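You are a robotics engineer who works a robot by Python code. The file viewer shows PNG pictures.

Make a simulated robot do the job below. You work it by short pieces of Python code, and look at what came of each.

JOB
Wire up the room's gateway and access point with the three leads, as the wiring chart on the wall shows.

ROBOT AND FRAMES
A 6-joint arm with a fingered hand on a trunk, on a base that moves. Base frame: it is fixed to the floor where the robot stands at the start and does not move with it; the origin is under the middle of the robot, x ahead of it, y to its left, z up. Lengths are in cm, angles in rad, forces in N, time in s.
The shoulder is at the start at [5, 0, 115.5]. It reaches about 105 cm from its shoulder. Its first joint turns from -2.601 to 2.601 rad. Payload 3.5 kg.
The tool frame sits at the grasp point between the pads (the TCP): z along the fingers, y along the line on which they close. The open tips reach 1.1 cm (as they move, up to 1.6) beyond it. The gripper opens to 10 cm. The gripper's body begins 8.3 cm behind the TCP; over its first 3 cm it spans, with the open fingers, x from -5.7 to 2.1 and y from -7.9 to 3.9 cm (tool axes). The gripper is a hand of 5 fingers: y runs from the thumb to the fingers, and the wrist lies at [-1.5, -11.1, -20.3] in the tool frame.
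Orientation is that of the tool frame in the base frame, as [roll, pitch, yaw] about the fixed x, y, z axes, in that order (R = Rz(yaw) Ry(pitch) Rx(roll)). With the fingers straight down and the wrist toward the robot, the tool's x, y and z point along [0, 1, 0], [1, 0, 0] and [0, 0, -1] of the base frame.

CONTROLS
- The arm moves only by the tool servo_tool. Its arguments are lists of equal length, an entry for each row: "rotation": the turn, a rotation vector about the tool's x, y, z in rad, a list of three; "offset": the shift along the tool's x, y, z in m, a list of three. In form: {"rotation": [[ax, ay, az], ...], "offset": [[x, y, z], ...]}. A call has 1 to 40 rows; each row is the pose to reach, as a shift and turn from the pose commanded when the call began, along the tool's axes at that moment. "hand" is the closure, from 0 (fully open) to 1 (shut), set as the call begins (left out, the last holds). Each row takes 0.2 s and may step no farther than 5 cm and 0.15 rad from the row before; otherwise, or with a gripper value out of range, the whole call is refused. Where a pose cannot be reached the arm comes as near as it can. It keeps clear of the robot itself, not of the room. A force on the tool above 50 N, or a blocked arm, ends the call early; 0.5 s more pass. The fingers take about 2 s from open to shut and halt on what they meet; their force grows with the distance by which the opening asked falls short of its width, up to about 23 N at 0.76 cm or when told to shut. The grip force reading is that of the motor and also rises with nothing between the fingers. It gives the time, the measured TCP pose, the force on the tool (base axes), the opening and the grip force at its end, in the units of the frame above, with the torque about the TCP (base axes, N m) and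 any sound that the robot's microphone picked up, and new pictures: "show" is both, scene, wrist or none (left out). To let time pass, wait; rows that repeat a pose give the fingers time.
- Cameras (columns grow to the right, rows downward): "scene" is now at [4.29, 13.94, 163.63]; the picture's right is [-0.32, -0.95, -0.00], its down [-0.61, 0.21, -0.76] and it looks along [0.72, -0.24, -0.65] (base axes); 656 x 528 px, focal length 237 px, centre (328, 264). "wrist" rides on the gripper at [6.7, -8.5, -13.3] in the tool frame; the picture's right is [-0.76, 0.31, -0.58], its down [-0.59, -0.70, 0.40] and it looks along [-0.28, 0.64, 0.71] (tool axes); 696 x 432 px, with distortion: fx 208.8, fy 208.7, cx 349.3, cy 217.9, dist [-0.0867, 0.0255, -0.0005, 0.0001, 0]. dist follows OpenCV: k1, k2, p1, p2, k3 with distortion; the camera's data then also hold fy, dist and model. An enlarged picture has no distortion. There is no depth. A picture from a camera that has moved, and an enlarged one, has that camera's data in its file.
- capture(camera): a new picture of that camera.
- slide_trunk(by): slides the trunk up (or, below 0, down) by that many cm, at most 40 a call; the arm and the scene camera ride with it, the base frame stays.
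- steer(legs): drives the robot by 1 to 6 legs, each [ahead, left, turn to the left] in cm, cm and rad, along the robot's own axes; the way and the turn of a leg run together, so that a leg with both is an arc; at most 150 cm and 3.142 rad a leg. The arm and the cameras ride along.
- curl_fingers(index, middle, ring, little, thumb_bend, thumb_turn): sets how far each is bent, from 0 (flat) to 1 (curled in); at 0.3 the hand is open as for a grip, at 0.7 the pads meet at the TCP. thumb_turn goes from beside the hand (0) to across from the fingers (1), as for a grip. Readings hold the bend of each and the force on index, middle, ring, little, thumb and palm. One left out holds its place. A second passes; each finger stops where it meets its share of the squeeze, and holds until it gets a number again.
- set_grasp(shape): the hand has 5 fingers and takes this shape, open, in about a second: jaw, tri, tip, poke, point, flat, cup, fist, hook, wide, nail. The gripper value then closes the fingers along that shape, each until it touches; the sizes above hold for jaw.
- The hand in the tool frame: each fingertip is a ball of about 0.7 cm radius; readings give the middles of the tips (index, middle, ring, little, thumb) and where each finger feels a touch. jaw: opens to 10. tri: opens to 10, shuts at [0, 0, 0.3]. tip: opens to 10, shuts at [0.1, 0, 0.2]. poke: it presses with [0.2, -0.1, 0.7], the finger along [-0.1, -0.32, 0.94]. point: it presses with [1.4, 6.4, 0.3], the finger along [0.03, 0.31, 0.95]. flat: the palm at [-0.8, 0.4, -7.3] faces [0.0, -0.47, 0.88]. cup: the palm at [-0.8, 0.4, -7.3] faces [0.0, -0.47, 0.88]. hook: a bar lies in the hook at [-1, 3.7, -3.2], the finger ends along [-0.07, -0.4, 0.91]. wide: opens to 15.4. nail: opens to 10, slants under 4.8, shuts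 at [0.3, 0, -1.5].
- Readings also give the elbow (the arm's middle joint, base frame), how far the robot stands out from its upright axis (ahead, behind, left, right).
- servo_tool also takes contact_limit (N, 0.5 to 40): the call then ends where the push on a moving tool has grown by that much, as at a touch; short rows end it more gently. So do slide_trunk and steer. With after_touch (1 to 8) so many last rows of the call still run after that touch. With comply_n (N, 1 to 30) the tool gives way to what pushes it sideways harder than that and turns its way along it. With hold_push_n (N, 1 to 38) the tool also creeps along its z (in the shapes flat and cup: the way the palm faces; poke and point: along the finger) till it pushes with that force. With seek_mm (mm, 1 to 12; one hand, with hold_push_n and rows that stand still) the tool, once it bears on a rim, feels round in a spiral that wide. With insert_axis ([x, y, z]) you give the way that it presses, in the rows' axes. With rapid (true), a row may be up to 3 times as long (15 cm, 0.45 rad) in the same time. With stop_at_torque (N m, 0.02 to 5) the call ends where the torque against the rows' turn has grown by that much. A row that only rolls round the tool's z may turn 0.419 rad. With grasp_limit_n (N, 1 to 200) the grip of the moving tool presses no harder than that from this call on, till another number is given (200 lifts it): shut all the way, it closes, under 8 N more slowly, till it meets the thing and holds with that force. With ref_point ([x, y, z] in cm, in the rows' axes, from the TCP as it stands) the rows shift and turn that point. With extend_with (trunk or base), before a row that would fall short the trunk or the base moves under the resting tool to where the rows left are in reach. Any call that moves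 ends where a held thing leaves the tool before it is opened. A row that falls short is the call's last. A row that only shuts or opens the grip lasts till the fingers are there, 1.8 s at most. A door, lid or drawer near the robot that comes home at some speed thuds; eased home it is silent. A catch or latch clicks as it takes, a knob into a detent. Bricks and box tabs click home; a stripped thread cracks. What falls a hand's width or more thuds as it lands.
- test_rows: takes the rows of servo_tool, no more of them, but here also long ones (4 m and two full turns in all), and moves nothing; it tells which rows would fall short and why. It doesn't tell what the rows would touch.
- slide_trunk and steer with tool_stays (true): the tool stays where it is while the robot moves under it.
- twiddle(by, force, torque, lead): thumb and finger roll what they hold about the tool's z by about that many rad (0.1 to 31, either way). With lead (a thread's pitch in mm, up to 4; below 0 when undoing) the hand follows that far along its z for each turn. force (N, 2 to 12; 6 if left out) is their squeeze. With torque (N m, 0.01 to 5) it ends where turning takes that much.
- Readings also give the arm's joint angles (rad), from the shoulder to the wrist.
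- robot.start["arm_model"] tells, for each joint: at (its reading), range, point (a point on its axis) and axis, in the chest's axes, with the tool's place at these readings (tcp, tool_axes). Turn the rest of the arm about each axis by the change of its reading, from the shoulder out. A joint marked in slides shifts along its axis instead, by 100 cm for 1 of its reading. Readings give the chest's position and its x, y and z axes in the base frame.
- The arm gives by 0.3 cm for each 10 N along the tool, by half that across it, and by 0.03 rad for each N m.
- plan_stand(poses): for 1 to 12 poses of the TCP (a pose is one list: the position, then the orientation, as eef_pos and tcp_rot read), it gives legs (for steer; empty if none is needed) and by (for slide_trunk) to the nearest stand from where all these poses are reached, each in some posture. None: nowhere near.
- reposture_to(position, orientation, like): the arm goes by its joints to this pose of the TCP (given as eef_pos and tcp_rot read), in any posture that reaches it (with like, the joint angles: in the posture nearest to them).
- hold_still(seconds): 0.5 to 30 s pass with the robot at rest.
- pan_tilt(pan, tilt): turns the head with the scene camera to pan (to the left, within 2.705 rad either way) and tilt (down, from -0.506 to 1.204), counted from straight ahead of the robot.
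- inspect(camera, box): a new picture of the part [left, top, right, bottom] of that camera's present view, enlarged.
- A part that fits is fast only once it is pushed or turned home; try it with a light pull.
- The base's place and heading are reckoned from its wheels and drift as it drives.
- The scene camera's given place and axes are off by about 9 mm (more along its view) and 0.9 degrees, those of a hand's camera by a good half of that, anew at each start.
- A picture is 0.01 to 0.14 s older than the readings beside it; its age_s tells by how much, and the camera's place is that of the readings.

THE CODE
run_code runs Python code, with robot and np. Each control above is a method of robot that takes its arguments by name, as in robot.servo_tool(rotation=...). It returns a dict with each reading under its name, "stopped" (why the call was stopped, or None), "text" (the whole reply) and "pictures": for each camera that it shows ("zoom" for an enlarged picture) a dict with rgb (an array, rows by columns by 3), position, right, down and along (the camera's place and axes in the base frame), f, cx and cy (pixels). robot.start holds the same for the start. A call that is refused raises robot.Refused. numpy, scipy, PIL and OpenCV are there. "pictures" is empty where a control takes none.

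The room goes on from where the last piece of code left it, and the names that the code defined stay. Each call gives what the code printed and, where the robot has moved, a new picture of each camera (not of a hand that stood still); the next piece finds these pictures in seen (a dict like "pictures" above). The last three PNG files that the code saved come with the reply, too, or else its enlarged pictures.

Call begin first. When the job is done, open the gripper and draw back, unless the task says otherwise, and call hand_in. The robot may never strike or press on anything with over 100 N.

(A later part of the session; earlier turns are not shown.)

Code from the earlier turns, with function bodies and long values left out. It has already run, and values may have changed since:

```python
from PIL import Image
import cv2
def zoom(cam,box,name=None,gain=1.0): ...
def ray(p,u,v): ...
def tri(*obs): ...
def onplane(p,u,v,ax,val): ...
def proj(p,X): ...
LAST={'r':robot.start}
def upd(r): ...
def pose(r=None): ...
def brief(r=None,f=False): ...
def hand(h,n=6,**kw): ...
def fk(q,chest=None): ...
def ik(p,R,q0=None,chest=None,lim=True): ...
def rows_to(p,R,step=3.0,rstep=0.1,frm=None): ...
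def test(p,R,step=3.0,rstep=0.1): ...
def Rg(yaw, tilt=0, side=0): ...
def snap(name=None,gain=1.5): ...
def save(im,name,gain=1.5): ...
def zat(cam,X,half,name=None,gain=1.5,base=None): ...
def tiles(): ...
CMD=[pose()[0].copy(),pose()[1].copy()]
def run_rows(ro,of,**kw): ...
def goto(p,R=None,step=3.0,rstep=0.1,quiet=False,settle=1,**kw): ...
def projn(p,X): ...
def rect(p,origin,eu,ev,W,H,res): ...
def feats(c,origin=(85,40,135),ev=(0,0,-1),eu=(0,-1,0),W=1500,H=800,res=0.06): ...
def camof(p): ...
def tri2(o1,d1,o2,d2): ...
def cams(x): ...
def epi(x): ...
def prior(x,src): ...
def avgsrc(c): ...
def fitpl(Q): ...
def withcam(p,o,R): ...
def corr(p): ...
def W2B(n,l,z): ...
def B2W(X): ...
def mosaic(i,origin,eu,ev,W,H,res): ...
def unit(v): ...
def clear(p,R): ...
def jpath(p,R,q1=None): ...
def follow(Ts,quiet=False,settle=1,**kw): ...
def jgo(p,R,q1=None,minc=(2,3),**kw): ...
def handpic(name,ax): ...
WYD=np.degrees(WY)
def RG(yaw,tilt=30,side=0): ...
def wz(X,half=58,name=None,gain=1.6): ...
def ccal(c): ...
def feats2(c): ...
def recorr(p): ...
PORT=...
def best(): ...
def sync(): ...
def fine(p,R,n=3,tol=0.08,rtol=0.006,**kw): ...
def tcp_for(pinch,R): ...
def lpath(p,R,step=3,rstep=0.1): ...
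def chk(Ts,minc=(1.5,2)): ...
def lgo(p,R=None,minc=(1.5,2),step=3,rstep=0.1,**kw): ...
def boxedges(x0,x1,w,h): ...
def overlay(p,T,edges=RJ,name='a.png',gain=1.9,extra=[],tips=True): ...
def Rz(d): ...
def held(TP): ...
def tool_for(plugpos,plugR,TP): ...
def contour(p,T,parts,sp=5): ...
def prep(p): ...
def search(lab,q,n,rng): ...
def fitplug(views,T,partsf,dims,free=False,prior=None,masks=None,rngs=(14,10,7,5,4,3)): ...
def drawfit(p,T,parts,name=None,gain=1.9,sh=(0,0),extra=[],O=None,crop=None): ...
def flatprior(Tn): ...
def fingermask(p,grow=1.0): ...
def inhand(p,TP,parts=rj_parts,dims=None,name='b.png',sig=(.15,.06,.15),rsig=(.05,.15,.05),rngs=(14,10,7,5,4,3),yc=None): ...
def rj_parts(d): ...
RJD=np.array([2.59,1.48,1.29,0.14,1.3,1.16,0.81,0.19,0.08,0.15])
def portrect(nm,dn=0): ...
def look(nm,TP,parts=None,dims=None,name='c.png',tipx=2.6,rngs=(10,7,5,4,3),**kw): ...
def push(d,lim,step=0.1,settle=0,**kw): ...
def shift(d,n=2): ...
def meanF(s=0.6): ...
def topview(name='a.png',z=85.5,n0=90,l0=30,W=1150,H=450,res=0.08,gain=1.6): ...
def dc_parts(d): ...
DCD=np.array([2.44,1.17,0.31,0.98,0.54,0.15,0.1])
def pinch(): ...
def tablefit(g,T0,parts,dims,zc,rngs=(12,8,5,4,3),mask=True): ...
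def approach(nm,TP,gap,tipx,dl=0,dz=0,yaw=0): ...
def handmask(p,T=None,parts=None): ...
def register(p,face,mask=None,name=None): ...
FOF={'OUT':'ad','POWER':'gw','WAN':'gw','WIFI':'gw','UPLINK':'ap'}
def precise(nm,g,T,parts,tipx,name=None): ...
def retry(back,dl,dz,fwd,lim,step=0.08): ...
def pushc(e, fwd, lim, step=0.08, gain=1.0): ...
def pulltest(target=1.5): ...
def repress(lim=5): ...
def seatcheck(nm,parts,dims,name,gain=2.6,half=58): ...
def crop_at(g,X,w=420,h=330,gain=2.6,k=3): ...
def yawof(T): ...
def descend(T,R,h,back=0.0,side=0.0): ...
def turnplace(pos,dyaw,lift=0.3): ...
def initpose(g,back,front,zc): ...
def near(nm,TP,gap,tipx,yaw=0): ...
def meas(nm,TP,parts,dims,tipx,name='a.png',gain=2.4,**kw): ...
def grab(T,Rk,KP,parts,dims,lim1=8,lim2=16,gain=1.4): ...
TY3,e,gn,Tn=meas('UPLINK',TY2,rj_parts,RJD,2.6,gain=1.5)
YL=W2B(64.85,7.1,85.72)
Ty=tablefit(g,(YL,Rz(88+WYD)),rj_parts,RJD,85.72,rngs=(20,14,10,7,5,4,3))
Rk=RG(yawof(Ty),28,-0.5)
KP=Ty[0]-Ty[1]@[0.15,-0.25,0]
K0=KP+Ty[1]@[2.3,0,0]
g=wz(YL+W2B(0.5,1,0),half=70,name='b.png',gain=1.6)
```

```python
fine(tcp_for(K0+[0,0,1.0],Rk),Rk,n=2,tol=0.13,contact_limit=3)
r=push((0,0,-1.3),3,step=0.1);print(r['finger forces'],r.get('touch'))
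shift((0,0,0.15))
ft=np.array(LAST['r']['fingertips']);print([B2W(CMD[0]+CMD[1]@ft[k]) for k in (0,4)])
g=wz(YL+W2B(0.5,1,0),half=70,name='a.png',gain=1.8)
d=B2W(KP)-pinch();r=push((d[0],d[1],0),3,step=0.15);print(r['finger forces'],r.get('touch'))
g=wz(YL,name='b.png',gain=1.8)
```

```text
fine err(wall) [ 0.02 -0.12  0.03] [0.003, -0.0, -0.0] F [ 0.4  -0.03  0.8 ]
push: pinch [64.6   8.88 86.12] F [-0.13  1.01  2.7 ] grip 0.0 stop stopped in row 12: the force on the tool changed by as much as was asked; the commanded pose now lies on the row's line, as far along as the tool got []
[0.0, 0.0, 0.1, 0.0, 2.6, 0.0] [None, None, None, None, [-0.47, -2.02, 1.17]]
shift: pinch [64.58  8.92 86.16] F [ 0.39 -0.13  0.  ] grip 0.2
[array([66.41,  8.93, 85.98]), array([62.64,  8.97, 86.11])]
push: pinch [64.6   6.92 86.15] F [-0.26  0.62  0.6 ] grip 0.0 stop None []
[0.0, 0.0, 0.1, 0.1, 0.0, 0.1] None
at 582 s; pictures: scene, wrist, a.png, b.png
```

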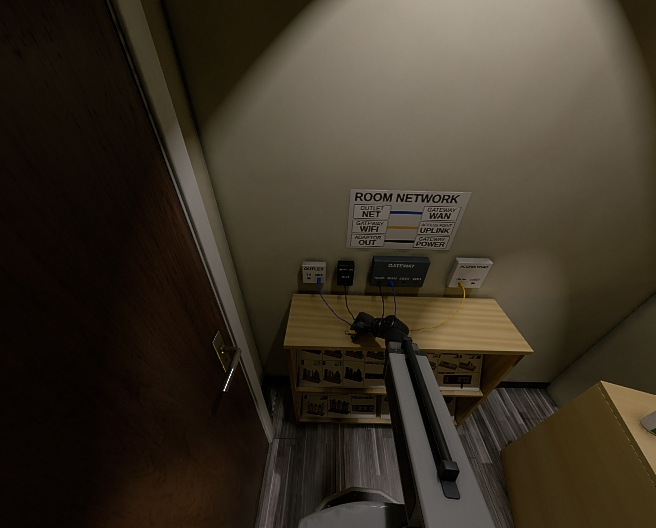

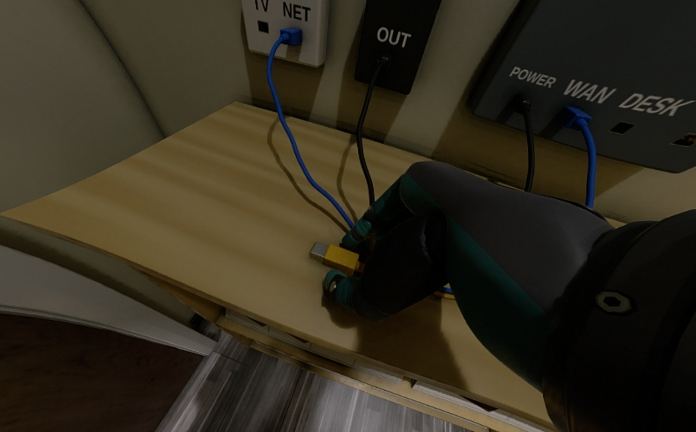

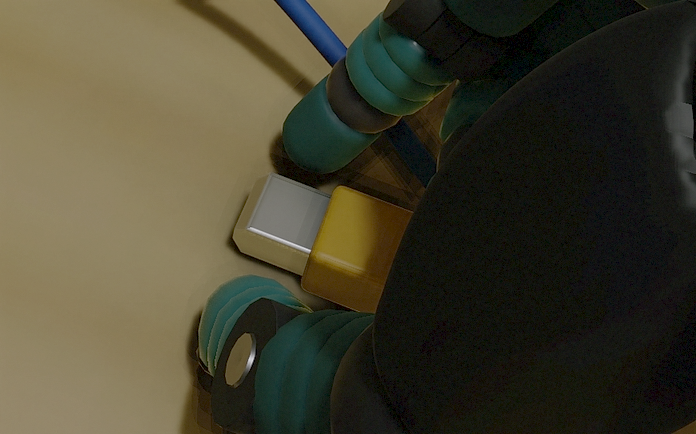

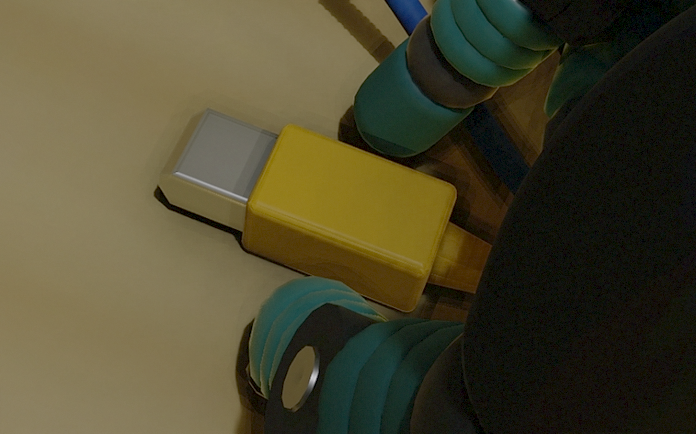

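```python
shift((0,-0.2,0.05))
r=push((0,0,-0.7),3,step=0.08);print(r['finger forces'],r.get('touch'))
g=wz(Ty[0]);Ty=tablefit(g,Ty,rj_parts,RJD,85.72,rngs=(10,7,5,4,3))
r=hand(1.0,12,grasp_limit_n=8);brief(f=True);print(r.get('touch'))
sync();TY=(CMD[1].T@(Ty[0]-CMD[0]),CMD[1].T@Ty[1]);print(TY[0])
r=goto(CMD[0]+W2B(-0.2,0,1.5),step=0.25)
r=hand(1.0,5,grasp_limit_n=16);brief(f=True);print(r.get('touch'))
g=wz(held(TY)[0]);TY,T=inhand(g,TY,parts=rj_parts,dims=RJD,name=None,rsig=(.06,.06,.12),rngs=(16,12,8,5,4,3));drawfit(g,T,rj_parts(RJD),'b.png',gain=1.7,crop=(900,600));
```

```text
shift: pinch [64.56  6.67 86.1 ] F [ 0.19 -0.11  0.3 ] grip 0.0
push: pinch [64.57  6.62 86.02] F [ 0.09 -0.11  0.8 ] grip 0.0 stop stopped in row 4: the force on the tool changed by as much as was asked; the commanded pose now lies on the row's line, as far along as the tool got []
[0.0, 0.1, 0.0, 0.0, 1.0, 0.0] [None, None, None, None, [-0.61, -1.97, 1.06]]
plug [64.78  7.06 85.71] [ 0.    0.06 88.24] med 0.09
t 587.6 pos [63.95 10.79 86.33] rot [3.131, -0.491, 1.616] F [ 0.4  0.2 -0.3] open 1.69 grip 3.8 stop None
  tips [[0.13, 1.61, 0.27], [-0.92, -1.5, -4.09], [-2.34, -1.81, -4.92], [-3.12, -1.75, -5.7], [0.11, -1.01, 0.36]] ff [3.1, 0.0, 0.0, 0.0, 3.7, 0.0] bend [0.63, 0.97, 0.99, 1.0, 0.68, 1.0]
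[[0.12, 1.08, 0.38], None, None, None, [0.0, -0.48, 0.45]]
[0.3  0.18 0.78]
t 589.6 pos [63.88 10.79 87.75] rot [3.133, -0.491, 1.614] F [-0.2  0.2  0. ] open 1.69 grip 3.8 stop None
   err [ 0.09  0.   -0.  ] [-0.0, 0.002, -0.0] q [0.012, 1.351, 0.0, 0.012, 0.632, -0.759, -0.22]
t 590.7 pos [63.88 10.79 87.75] rot [3.131, -0.491, 1.616] F [-0.5 -0.2  0. ] open 1.02 grip 7.6 stop None
  tips [[0.14, 1.56, 0.37], [-0.83, -1.47, -4.83], [-2.31, -1.86, -5.48], [-3.25, -1.66, -6.19], [0.06, -1.01, 0.27]] ff [7.5, 0.0, 0.0, 0.0, 7.6, 0.0] bend [0.63, 1.0, 1.0, 1.0, 0.68, 1.0]
[[0.05, 1.03, 0.3], None, None, None, [0.12, -0.56, 0.24]]
plug in tool [0.29 0.34 0.86] rel. to level grasp (roll,pitch,yaw) [ 3.02 -2.68  1.91] n 107 med 0.39 sd [0.03 0.01 0.05 0.79 2.06 0.52]
  wall frame: centre [64.85  7.06 87.12] rpy [ 2.55 -0.77 90.34]
at 591 s; pictures: scene, wrist, b.png
```

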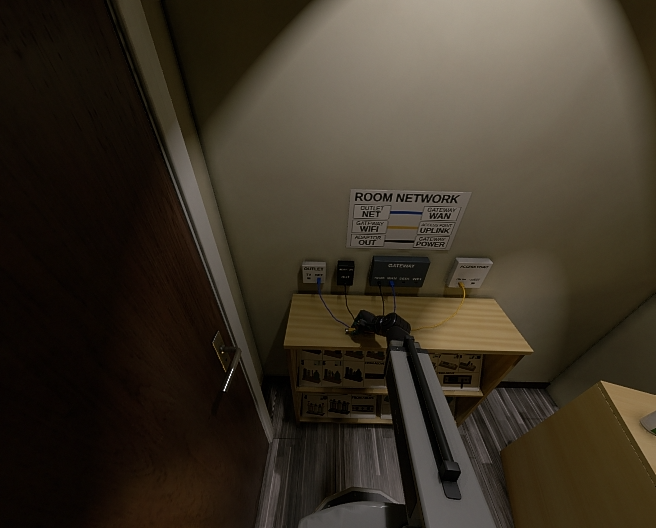

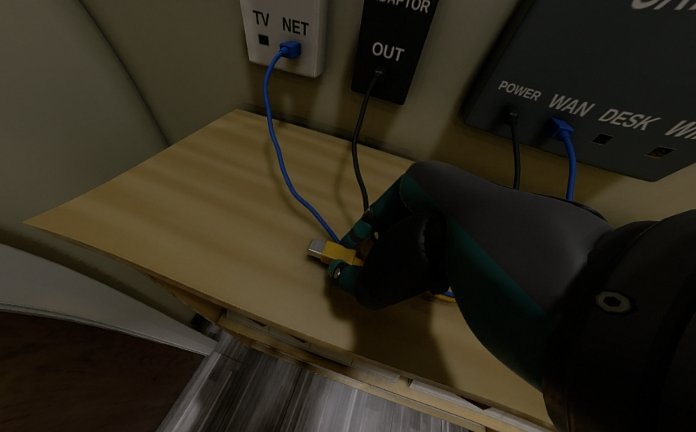

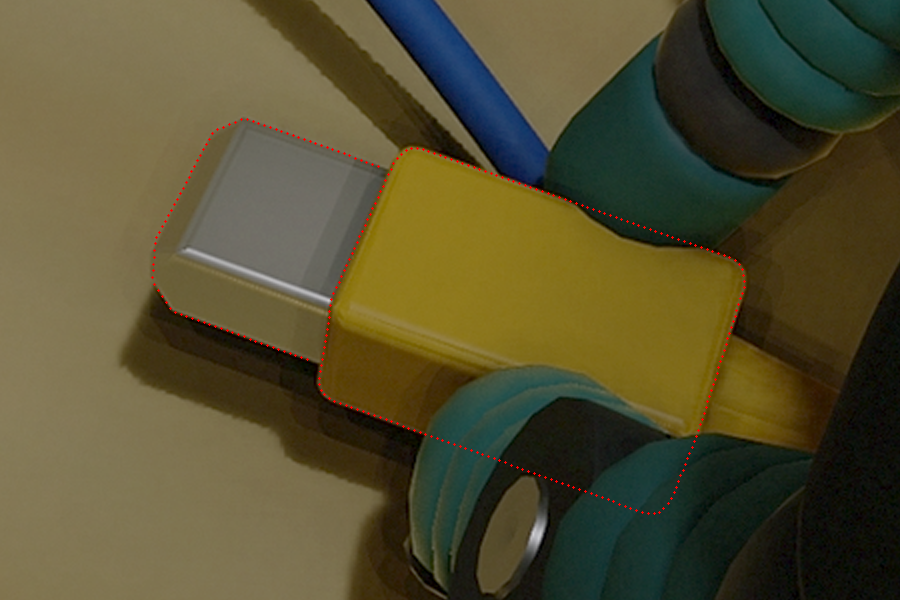

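```python
r=lgo(W2B(65.4,5,93),RG(87,27),minc=(0.5,0.5),step=1.0,rstep=0.05)
z=zat('scene',W2B(68,0,88),60,'c.png',1.6)
if not r['stopped']: r=lgo(W2B(70,-4,101),RG(68,26),step=1.2,rstep=0.05)
if not r['stopped']: r=lgo(W2B(75,-15,103),RG(30,27),step=1.2,rstep=0.05)
if not r['stopped']:
    p,R=tool_for(W2B(78,-21.12,100),Rz(WYD),TY);r=lgo(p,R,step=1.0,rstep=0.05)
if not r['stopped']:
    p,R=tool_for(W2B(78.7,-21.12,95.98),Rz(WYD),TY);r=lgo(p,R,step=1.0,rstep=0.05)
brief(f=True);print(r.get('touch'))
TY1,T,g=look('WIFI',TY,name='a.png',rsig=(.1,.1,.1),rngs=(16,12,8,5,4,3))
z=zat('scene',W2B(74,-15,88),110,'b.png',1.5)
```

```text
clear wall/table [14.46  2.93] ik 0.0 [ 0.03  1.47  0.    0.01  0.54 -0.85 -0.12]
t 592.3 pos [64.71  9.41 92.98] rot [3.139, -0.468, 1.588] F [0.2 0.4 0.3] open 1.01 grip 7.0 stop None
   err [-0.2  -0.02 -0.02] [-0.003, -0.002, 0.0] q [0.026, 1.466, 0.0, 0.012, 0.538, -0.852, -0.112]
clear wall/table [10.39  8.04] ik 0.0 [ 0.11  1.63  0.    0.04  0.28 -0.9   0.27]
t 595.0 pos [ 69.95   0.89 100.91] rot [-3.137, -0.459, 1.247] F [-0.5  0.3 -0.7] open 1.02 grip 7.0 stop None
   err [-0.16  0.13 -0.09] [0.006, 0.002, -0.006] q [0.106, 1.63, 0.0, 0.038, 0.283, -0.906, 0.278]
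clear wall/table [ 6.93 15.44] ik 0.0 [ 0.12  1.66  0.    0.08 -0.28 -0.92  1.11]
t 598.2 pos [ 75.97  -9.98 103.15] rot [3.136, -0.47, 0.596] F [ 0.2 -0.2 -0.3] open 1.3 grip 7.7 stop None
   err [ 0.13 -0.1   0.15] [-0.005, -0.002, 0.002] q [0.119, 1.66, 0.0, 0.087, -0.279, -0.922, 1.098]
clear wall/table [ 4.07 14.82] ik 0.0 [ 0.06  1.6   0.    0.15 -0.72 -1.15  1.78]
t 601.0 pos [ 78.59 -15.47 100.4 ] rot [3.082, -0.477, 0.061] F [ 0.4 -0.1  0.1] open 1.3 grip 7.2 stop None
   err [ 0.   -0.04 -0.21] [0.001, 0.001, -0.001] q [0.061, 1.597, 0.0, 0.147, -0.719, -1.15, 1.778]
clear wall/table [ 3.37 10.8 ] ik 0.0 [ 0.06  1.54  0.    0.15 -0.74 -1.1   1.82]
t 602.1 pos [ 79.05 -15.29  96.6 ] rot [3.08, -0.479, 0.061] F [-1.  -0.1 -0.6] open 1.31 grip 6.8 stop None
   err [-0.23  0.09  0.01] [-0.0, -0.001, -0.002] q [0.058, 1.538, 0.0, 0.154, -0.74, -1.108, 1.826]
t 602.1 pos [ 79.05 -15.29  96.6 ] rot [3.08, -0.479, 0.061] F [-1.  -0.1 -0.6] open 1.31 grip 6.8 stop None
  tips [[0.03, 1.57, 0.38], [-0.84, -1.47, -4.91], [-2.37, -1.9, -5.51], [-3.25, -1.66, -6.19], [-0.02, -1.01, 0.3]] ff [6.2, 0.0, 0.1, 0.1, 6.3, 0.0] bend [0.62, 1.0, 1.0, 1.0, 0.68, 1.0]
[[-0.02, 1.11, 0.3], None, None, None, [-0.02, -0.4, 0.23]]
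plug in tool [0.27 0.39 0.83] rel. to level grasp (roll,pitch,yaw) [ 3.17 -4.66  0.74] n 112 med 0.02 sd [0.01 0.03 0.04 2.07 0.75 0.54]
  wall frame: centre [ 78.61 -21.05  95.98] rpy [ 0.07 -2.06 -1.18]
  nose tip - port [-2.56  0.01  0.1 ]
at 602 s; pictures: scene, wrist, c.png, a.png, b.png
```

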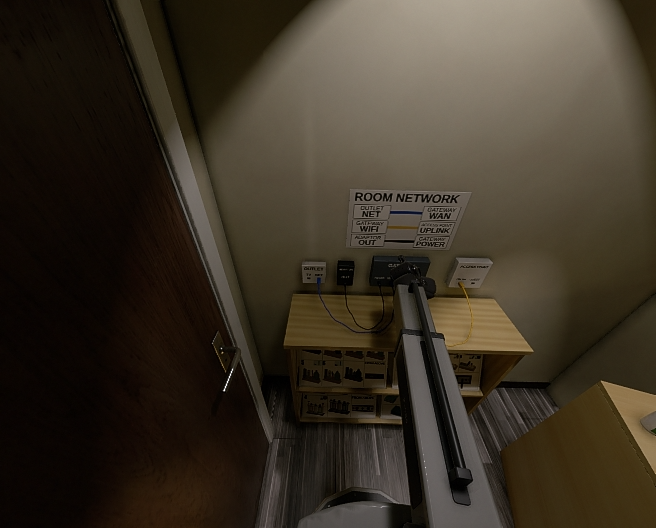

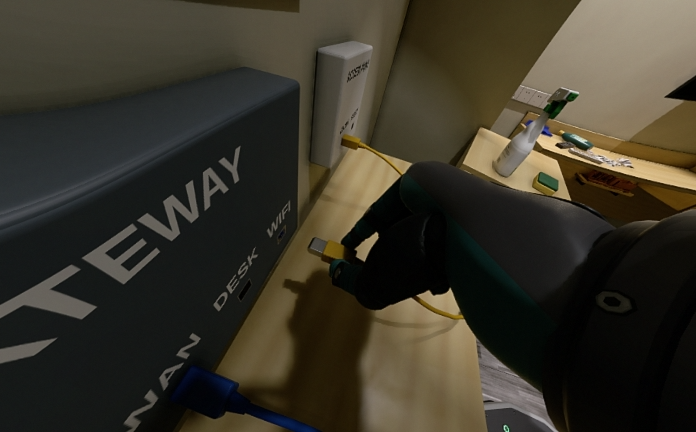

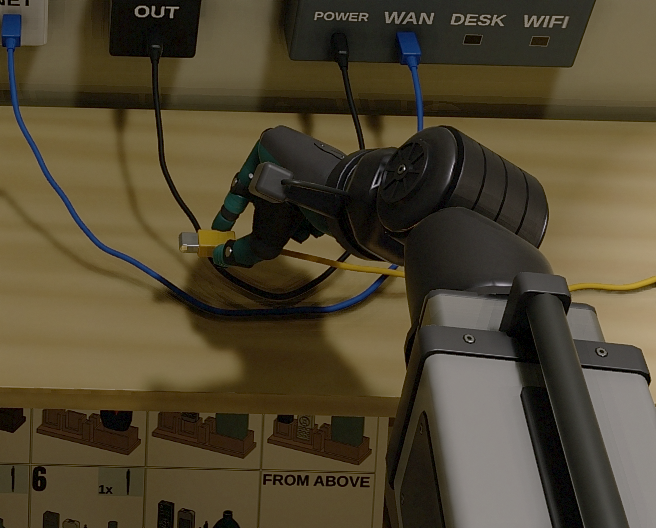

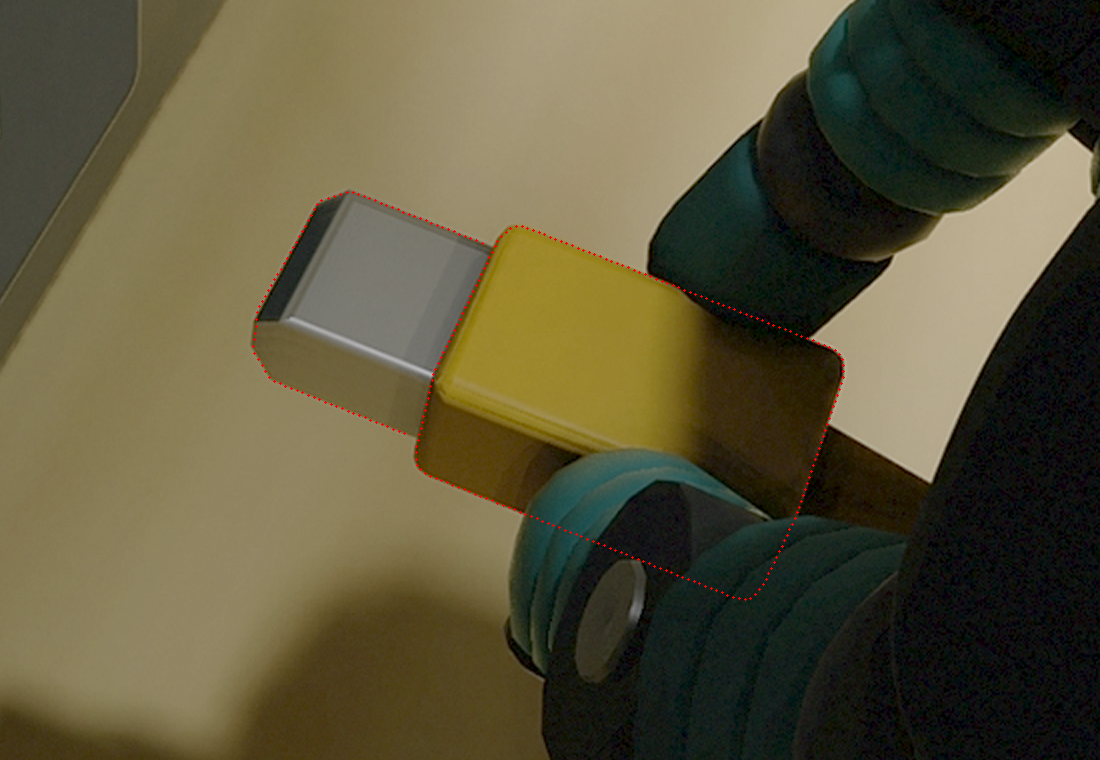

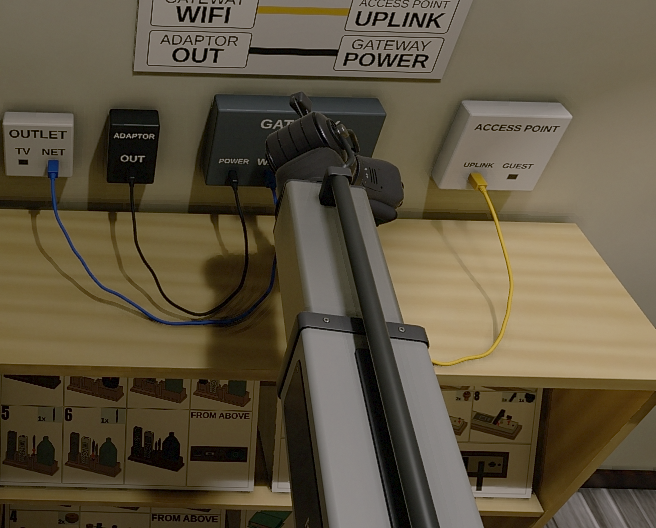

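```python
near('WIFI',TY1,0.45,2.6)
TY2,e,gn,Tn=meas('WIFI',TY1,rj_parts,RJD,2.6,gain=1.8)
```

```text
plug in tool [0.27 0.4  0.84] rel. to level grasp (roll,pitch,yaw) [ 2.78 -5.25  0.97] n 111 med 0.02 sd [0.01 0.03 0.04 1.74 0.76 0.52]
  wall frame: centre [ 80.82 -21.08  96.15] rpy [-0.26 -0.6   0.39]
  nose tip - port [-0.35  0.05  0.2 ]
  register: shift [-0.04  0.08 -0.02] rot [-0.0004, 0.0011, 0.0003] ncc 0.982 sd [0.   0.   0.01]
  PRECISE tip - port [-0.41  0.13  0.18] rpy [-0.26 -0.56  0.33]
at 604 s; pictures: scene, wrist, a.png
```

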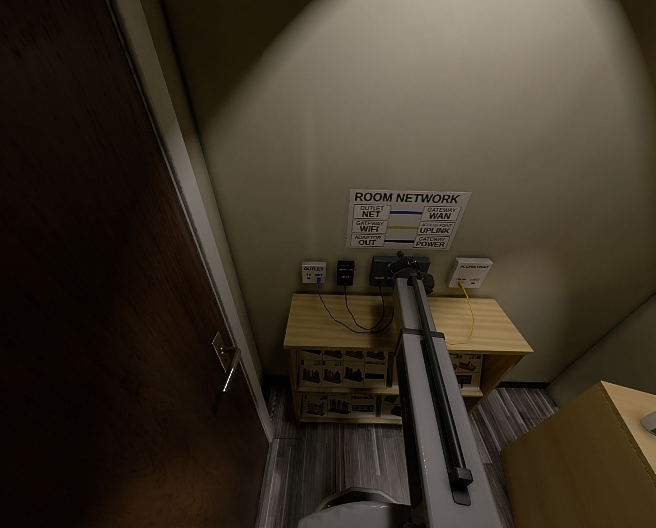

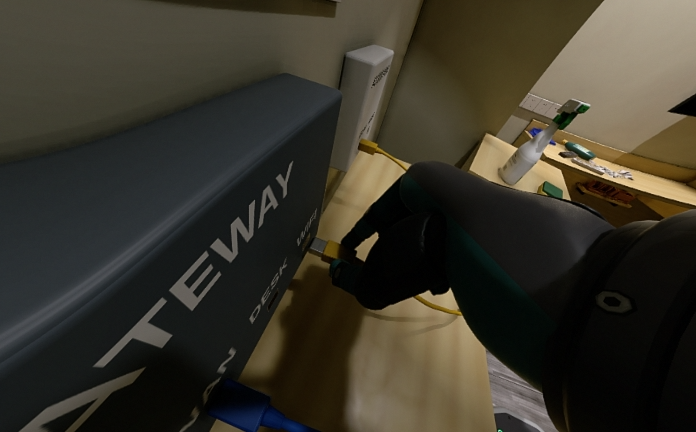

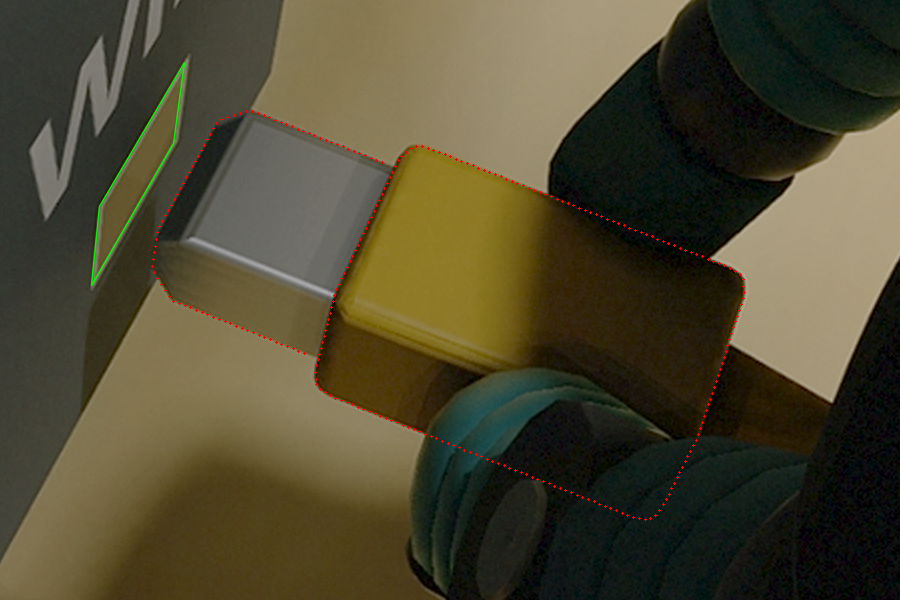

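```python
r=pushc(e,1.1,4)
TY3,e,gn,Tn=meas('WIFI',TY2,rj_parts,RJD,2.6,gain=1.8)
```

```text
push: pinch [ 81.29 -20.81  96.34] F [-2.82 -1.71  0.4 ] grip 16.4 stop  []
plug in tool [0.23 0.35 0.77] rel. to level grasp (roll,pitch,yaw) [ 1.86 -5.14  1.48] n 101 med 0.06 sd [0.01 0.03 0.04 1.71 0.78 0.55]
  wall frame: centre [ 81.65 -21.18  96.01] rpy [-1.13 -0.47  0.8 ]
  nose tip - port [ 0.48 -0.03  0.05]
  register: shift [-0.09  0.07  0.01] rot [-0.0001, 0.0011, -0.0] ncc 0.994 sd [0.   0.   0.01]
  PRECISE tip - port [0.37 0.04 0.06] rpy [-1.14 -0.43  0.76]
at 607 s; pictures: scene, wrist, a.png
```

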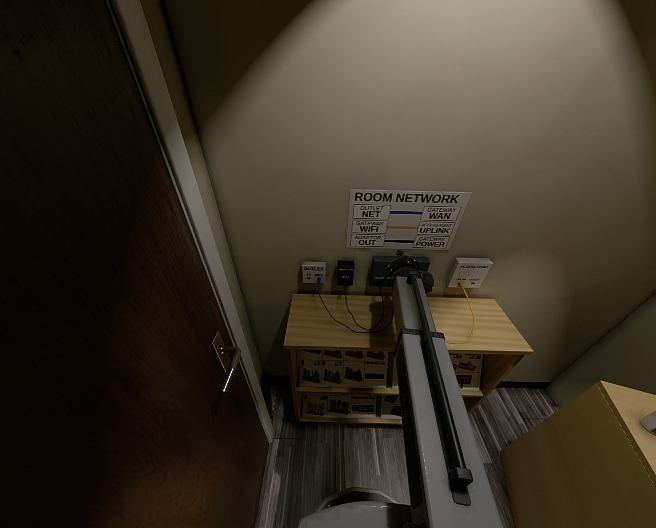

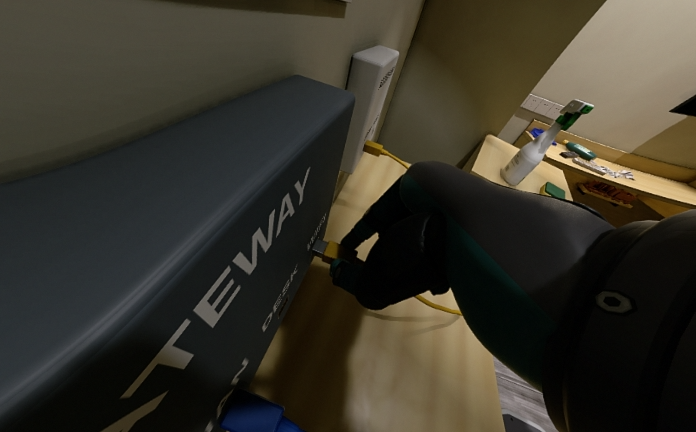

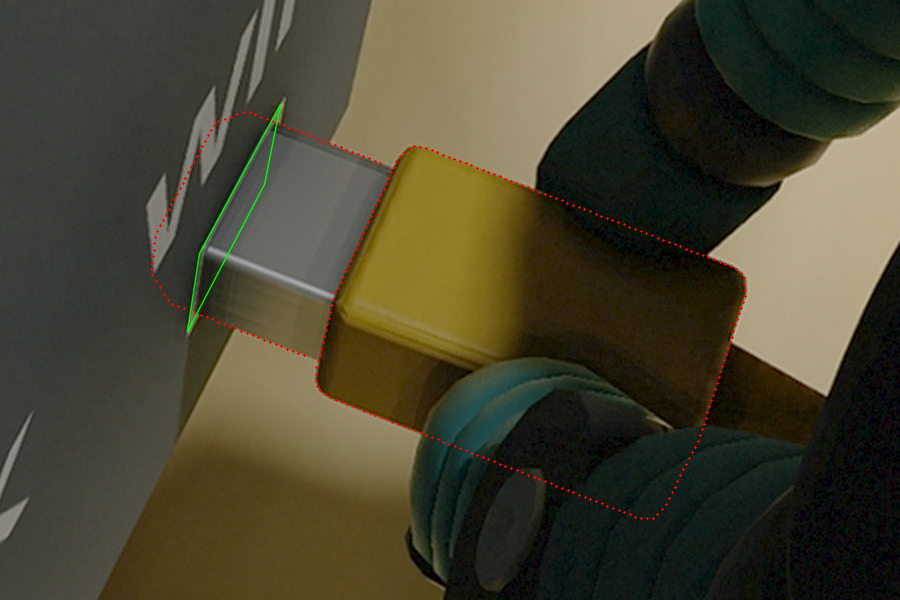

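```python
r=hand(1.0,3,grasp_limit_n=24);sync()
r=pushc(np.array([0,-0.03,0.0]),1.7,12);print(meanF());brief(f=True)
g=seatcheck('WIFI',rj_parts,RJD,'a.png',gain=1.9)
```

```text
push: pinch [ 81.89 -20.85  96.29] F [-5.63 -0.22  1.3 ] grip 22.4 stop stopped in row 17: t []
[-6.41 -0.75  0.29]
t 612.4 pos [ 82.88 -15.26  96.47] rot [3.081, -0.436, 0.08] F [-6.3 -1.3  1.2] open 0.9 grip 22.4 stop None
  tips [[0.08, 1.46, 0.33], [-0.84, -1.47, -4.91], [-2.37, -1.9, -5.51], [-3.25, -1.66, -6.19], [0.03, -0.97, 0.15]] ff [22.0, 0.0, 0.0, 0.0, 21.5, 0.0] bend [0.63, 1.0, 1.0, 1.0, 0.69, 1.0]
  register: shift [-0.1   0.08  0.09] rot [-0.0, -0.0001, 0.0005] ncc 0.994 sd [0.   0.   0.01]
at 612 s; pictures: scene, wrist, a.png
```

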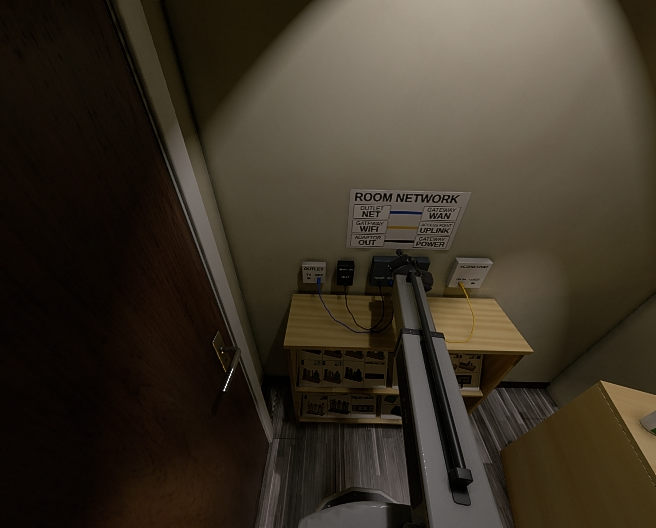

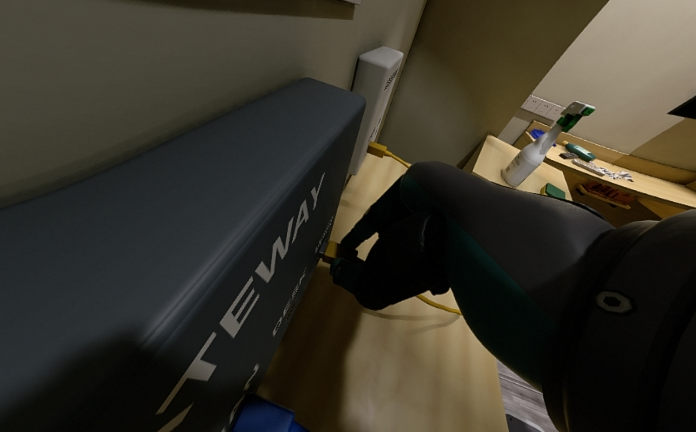

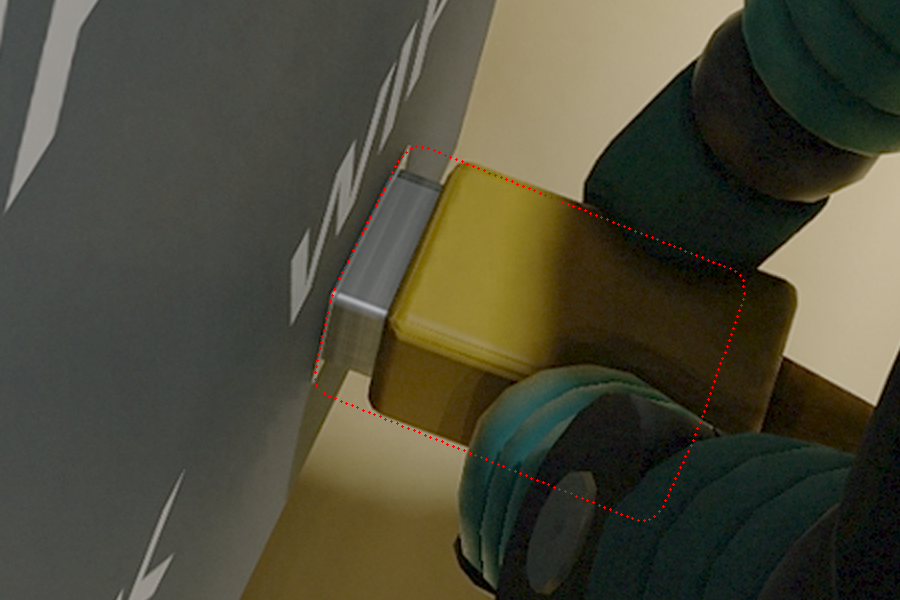

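```python
r=pushc(np.array([0,0.0,0.0]),1.3,11);print(meanF());brief(f=True)
g=seatcheck('WIFI',rj_parts,RJD,'a.png',gain=1.9)
```

```text
push: pinch [ 82.28 -20.84  96.38] F [-4.84 -0.47  0.  ] grip 23.1 stop stopped in row 16: t ['heard: snap']
[-5.02 -0.85  0.14]
t 616.6 pos [ 83.28 -15.17  96.64] rot [3.081, -0.439, 0.08] F [-5.  -0.9 -0.3] open 0.91 grip 22.5 stop None
  tips [[0.08, 1.46, 0.33], [-0.84, -1.47, -4.91], [-2.37, -1.9, -5.51], [-3.25, -1.66, -6.19], [0.0, -0.8, 0.19]] ff [23.5, 0.0, 0.0, 0.0, 22.2, 0.0] bend [0.63, 1.0, 1.0, 1.0, 0.68, 1.0]
  register: shift [-0.12  0.05 -0.03] rot [0.0, 0.0005, 0.0006] ncc 0.993 sd [0.   0.01 0.01]
at 617 s; pictures: scene, wrist, a.png
```

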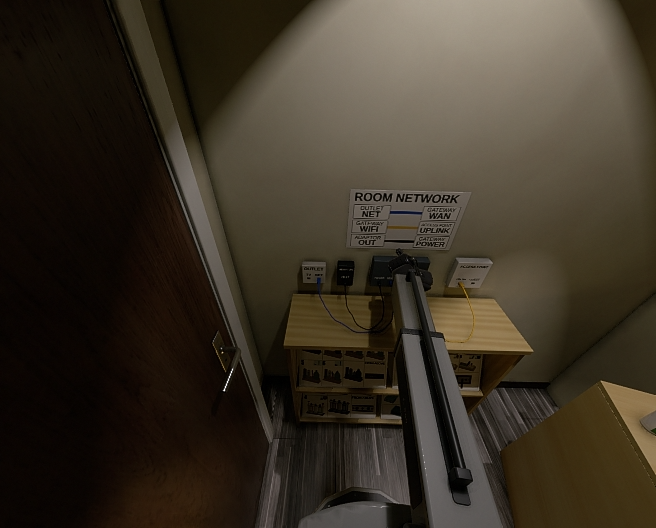

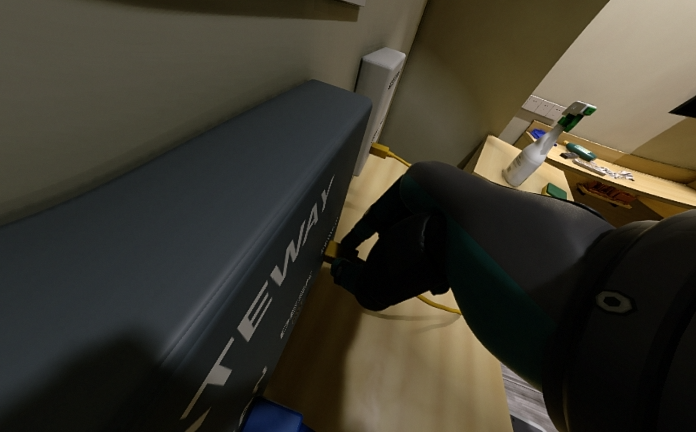

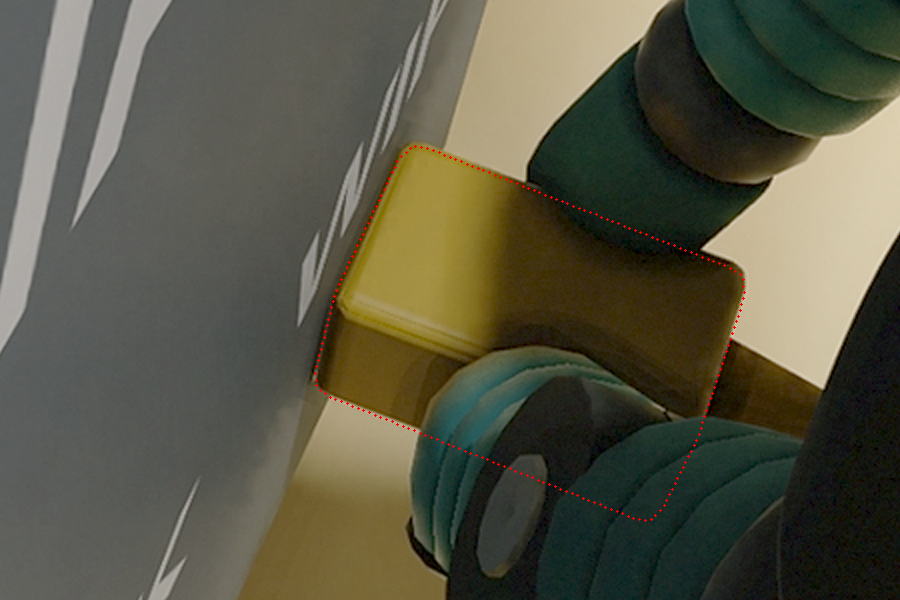

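```python
r=hand(0.7,8);brief(f=True);sync()
goto(CMD[0]+W2B(-1.8,0,3),step=0.7,contact_limit=4,quiet=True)
goto(CMD[0]+W2B(-1,0,2.5),step=1,quiet=True)
FIN={}
for nm in ['UPLINK','WIFI','WAN','POWER','OUT','NET']:
    n_,l_,z_=PORT[nm];parts,dims=(dc_parts,DCD) if nm in('OUT','POWER') else (rj_parts,RJD)
    lgo(W2B(n_-5.2,l_-8.5,101.5),RG(0,28),minc=(0.5,2),quiet=True,step=2.5)
    g=wz(W2B(n_-1,l_,z_));T0=(W2B(n_-dims[0]/2,l_,z_),Rz(WYD))
    if nm in FOF:
        gw=wz(W2B(n_,l_,z_+3.5),half=90);o,R=register(gw,FOF[nm],handmask(gw,T0,parts(dims)));g=withcam(g,o,R)
    im=drawfit(g,T0,parts(dims)[:1],None,gain=2.2 if nm in('OUT','POWER') else 1.7,crop=(560,420)).copy();cv2.putText(im,nm,(10,30),0,1,(255,255,255),2);FIN[nm]=im
v=list(FIN.values());Image.fromarray(np.vstack([np.hstack(v[:2]),np.hstack(v[2:4]),np.hstack(v[4:])])).save('a.png')
```

```text
t 620.6 pos [ 83.28 -15.13  96.67] rot [3.081, -0.439, 0.08] F [0.  0.6 0.4] open 2.99 grip 0.1 stop None
  tips [[0.04, 2.24, 0.34], [-0.9, -1.24, -3.22], [-2.26, -1.57, -4.14], [-3.37, -1.62, -4.93], [-0.05, -2.24, 0.27]] ff [0.0, 0.0, 0.1, 0.0, 0.0, 0.0] bend [0.57, 0.91, 0.93, 0.96, 0.59, 1.0]
clear wall/table [ 1.65 15.84] ik 0.0 [ 0.47  1.61  0.    0.25 -0.42 -0.93  1.34]
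  register: shift [ 0.05  0.15 -0.04] rot [0.0002, 0.0034, 0.0001] ncc 0.975 sd [0.01 0.01 0.01]
clear wall/table [ 2.89 15.69] ik 0.0 [ 0.21  1.62  0.    0.17 -0.57 -1.06  1.6 ]
  register: shift [ 0.08  0.2  -0.07] rot [0.0029, 0.0053, -0.0008] ncc 0.976 sd [0.01 0.   0.01]
clear wall/table [ 3.09 15.84] ik 0.0 [ 0.05  1.62  0.    0.15 -0.65 -1.15  1.74]
  register: shift [-0.13 -0.01  0.04] rot [0.0004, -0.0005, 0.0007] ncc 0.994 sd [0.01 0.01 0.01]
clear wall/table [ 3.31 15.78] ik 0.0 [-0.03  1.62  0.    0.15 -0.68 -1.2   1.81]
  register: shift [ 0.    0.17 -0.07] rot [0.0041, 0.0048, -0.0009] ncc 0.932 sd [0.01 0.01 0.01]
clear wall/table [ 3.31 15.84] ik 0.0 [-0.26  1.62  0.    0.16 -0.74 -1.35  1.99]
  register: shift [-0.07 -0.02 -0.05] rot [-0.0002, -0.0001, 0.0013] ncc 0.994 sd [0.01 0.01 0.01]
clear wall/table [ 2.3  15.65] ik 0.0 [-0.42  1.62  0.    0.2  -0.77 -1.46  2.12]
at 636 s; pictures: scene, wrist, a.png
```

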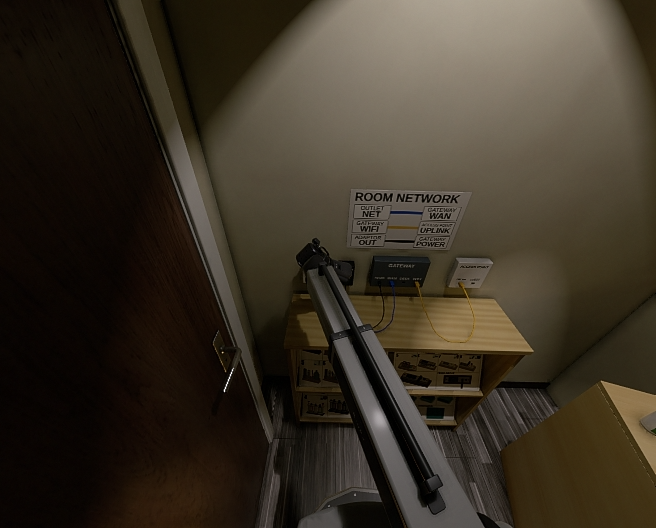

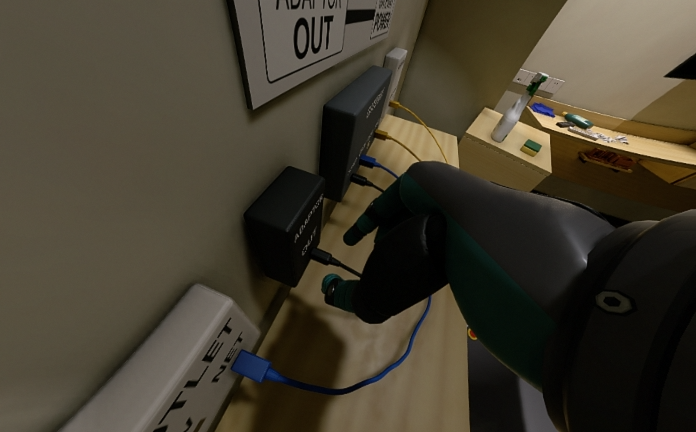

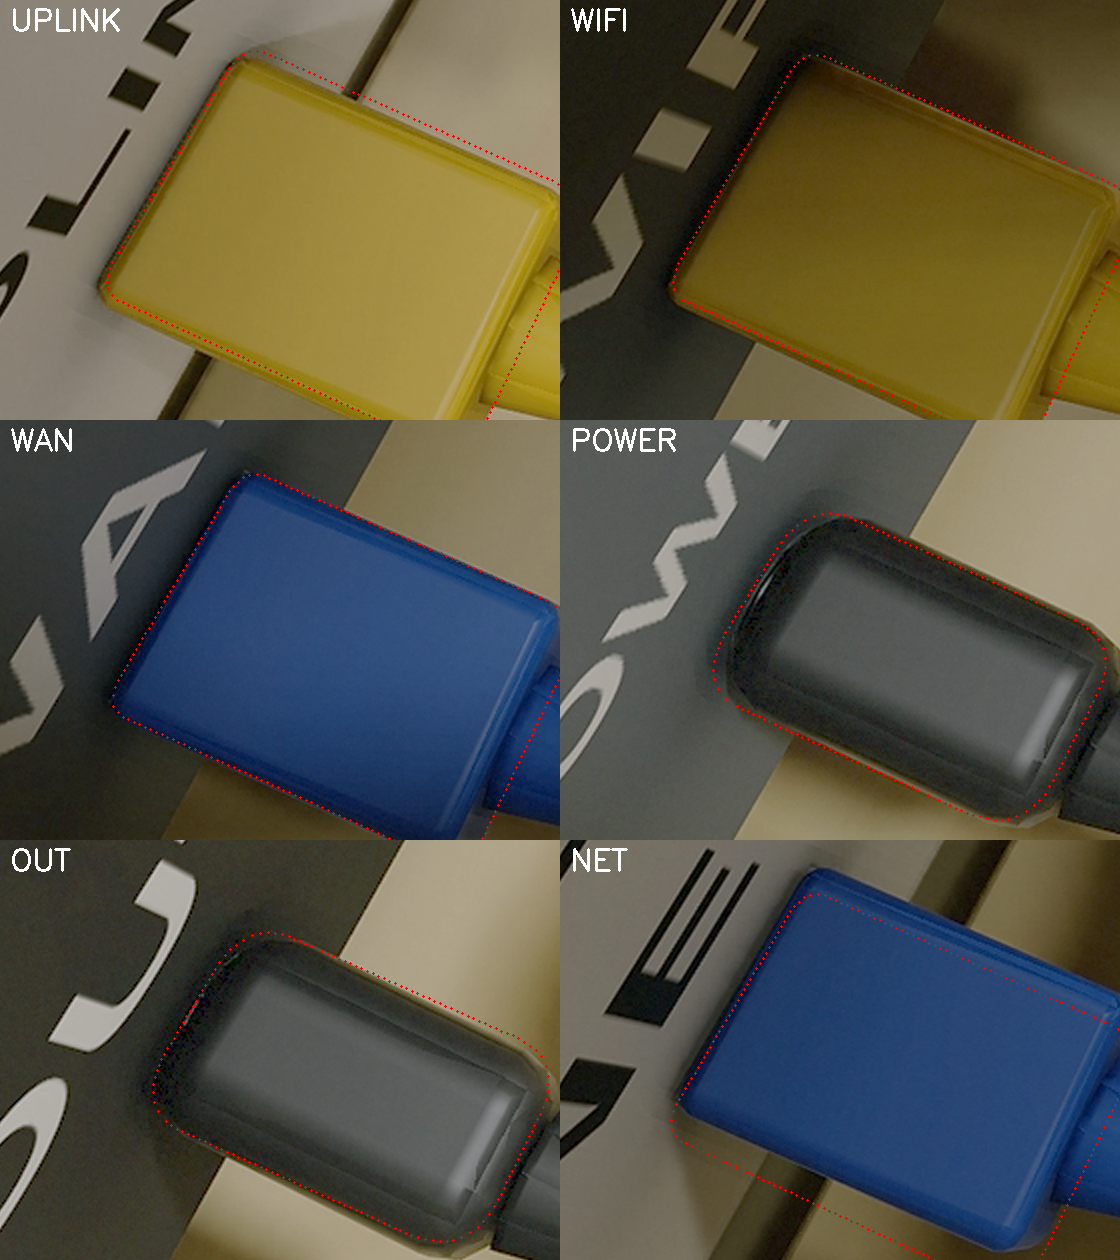

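```python
r=lgo(W2B(72,8,108),RG(0,28))
try:
    print(brief(r))
except Exception as e:
    print(e, r if not isinstance(r,dict) else r.get('text'))
```

```text
clear wall/table [ 4.3  17.76] ik 0.0 [-0.4   1.73  0.    0.12 -0.76 -1.53  2.02]
t 637.1 pos [ 71.21  13.07 107.87] rot [-3.138, -0.486, 0.063] F [ 0.  -0.2 -0.3] open 2.99 grip 0.0 stop None
   err [-0.08  0.2  -0.13] [0.003, 0.003, -0.003] q [-0.403, 1.733, 0.0, 0.124, -0.761, -1.534, 2.025]
t 637.1 pos [ 71.21  13.07 107.87] rot [-3.138, -0.486, 0.063] F [ 0.  -0.2 -0.3] open 2.99 grip 0.0 stop None
None
at 637 s; pictures: scene, wrist
```

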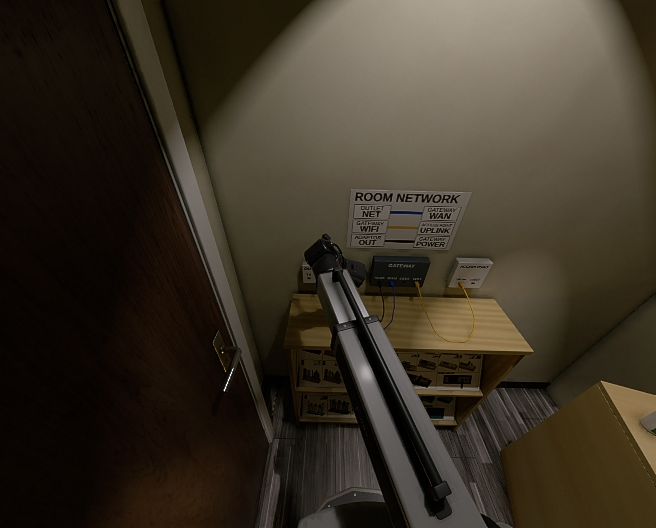

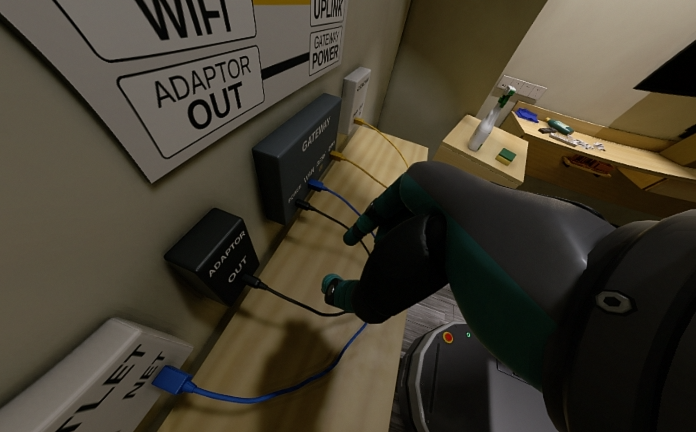

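```python
r=lgo(W2B(70,-10,112),RG(50,20))
r=lgo(W2B(62,-40,118),RG(85,0))
r=hand(0,8)
try:
    brief(r)
except Exception as e:
    print(e)
zat('scene',W2B(76,-8,98),110,'a.png',1.5)
```

```text
clear wall/table [10.67 22.67] ik 0.0 [ 0.11  1.85  0.    0.06 -0.07 -1.14  0.65]
t 640.1 pos [ 70.39  -5.22 111.99] rot [3.138, -0.35, 0.946] F [-0.4 -0.2  0.6] open 2.99 grip 0.0 stop None
   err [-0.13  0.01 -0.01] [-0.001, -0.003, 0.004] q [0.108, 1.852, 0.0, 0.059, -0.068, -1.129, 0.642]
clear wall/table [11.62 26.83] ik 0.0 [ 0.66  1.93  0.    0.17  0.37 -1.4  -0.6 ]
t 643.4 pos [ 64.8  -35.87 117.89] rot [-3.135, 0.002, 1.551] F [ 0.4 -0.9  0.4] open 2.99 grip 0.1 stop None
   err [ 0.23 -0.17 -0.11] [-0.002, 0.007, -0.0] q [0.648, 1.927, 0.0, 0.175, 0.363, -1.396, -0.595]
t 646.4 pos [ 64.81 -35.87 117.89] rot [-3.135, 0.002, 1.551] F [ 0.3 -0.7 -1.2] open 9.89 grip 0.1 stop None
at 646 s; pictures: scene, wrist, a.png
```

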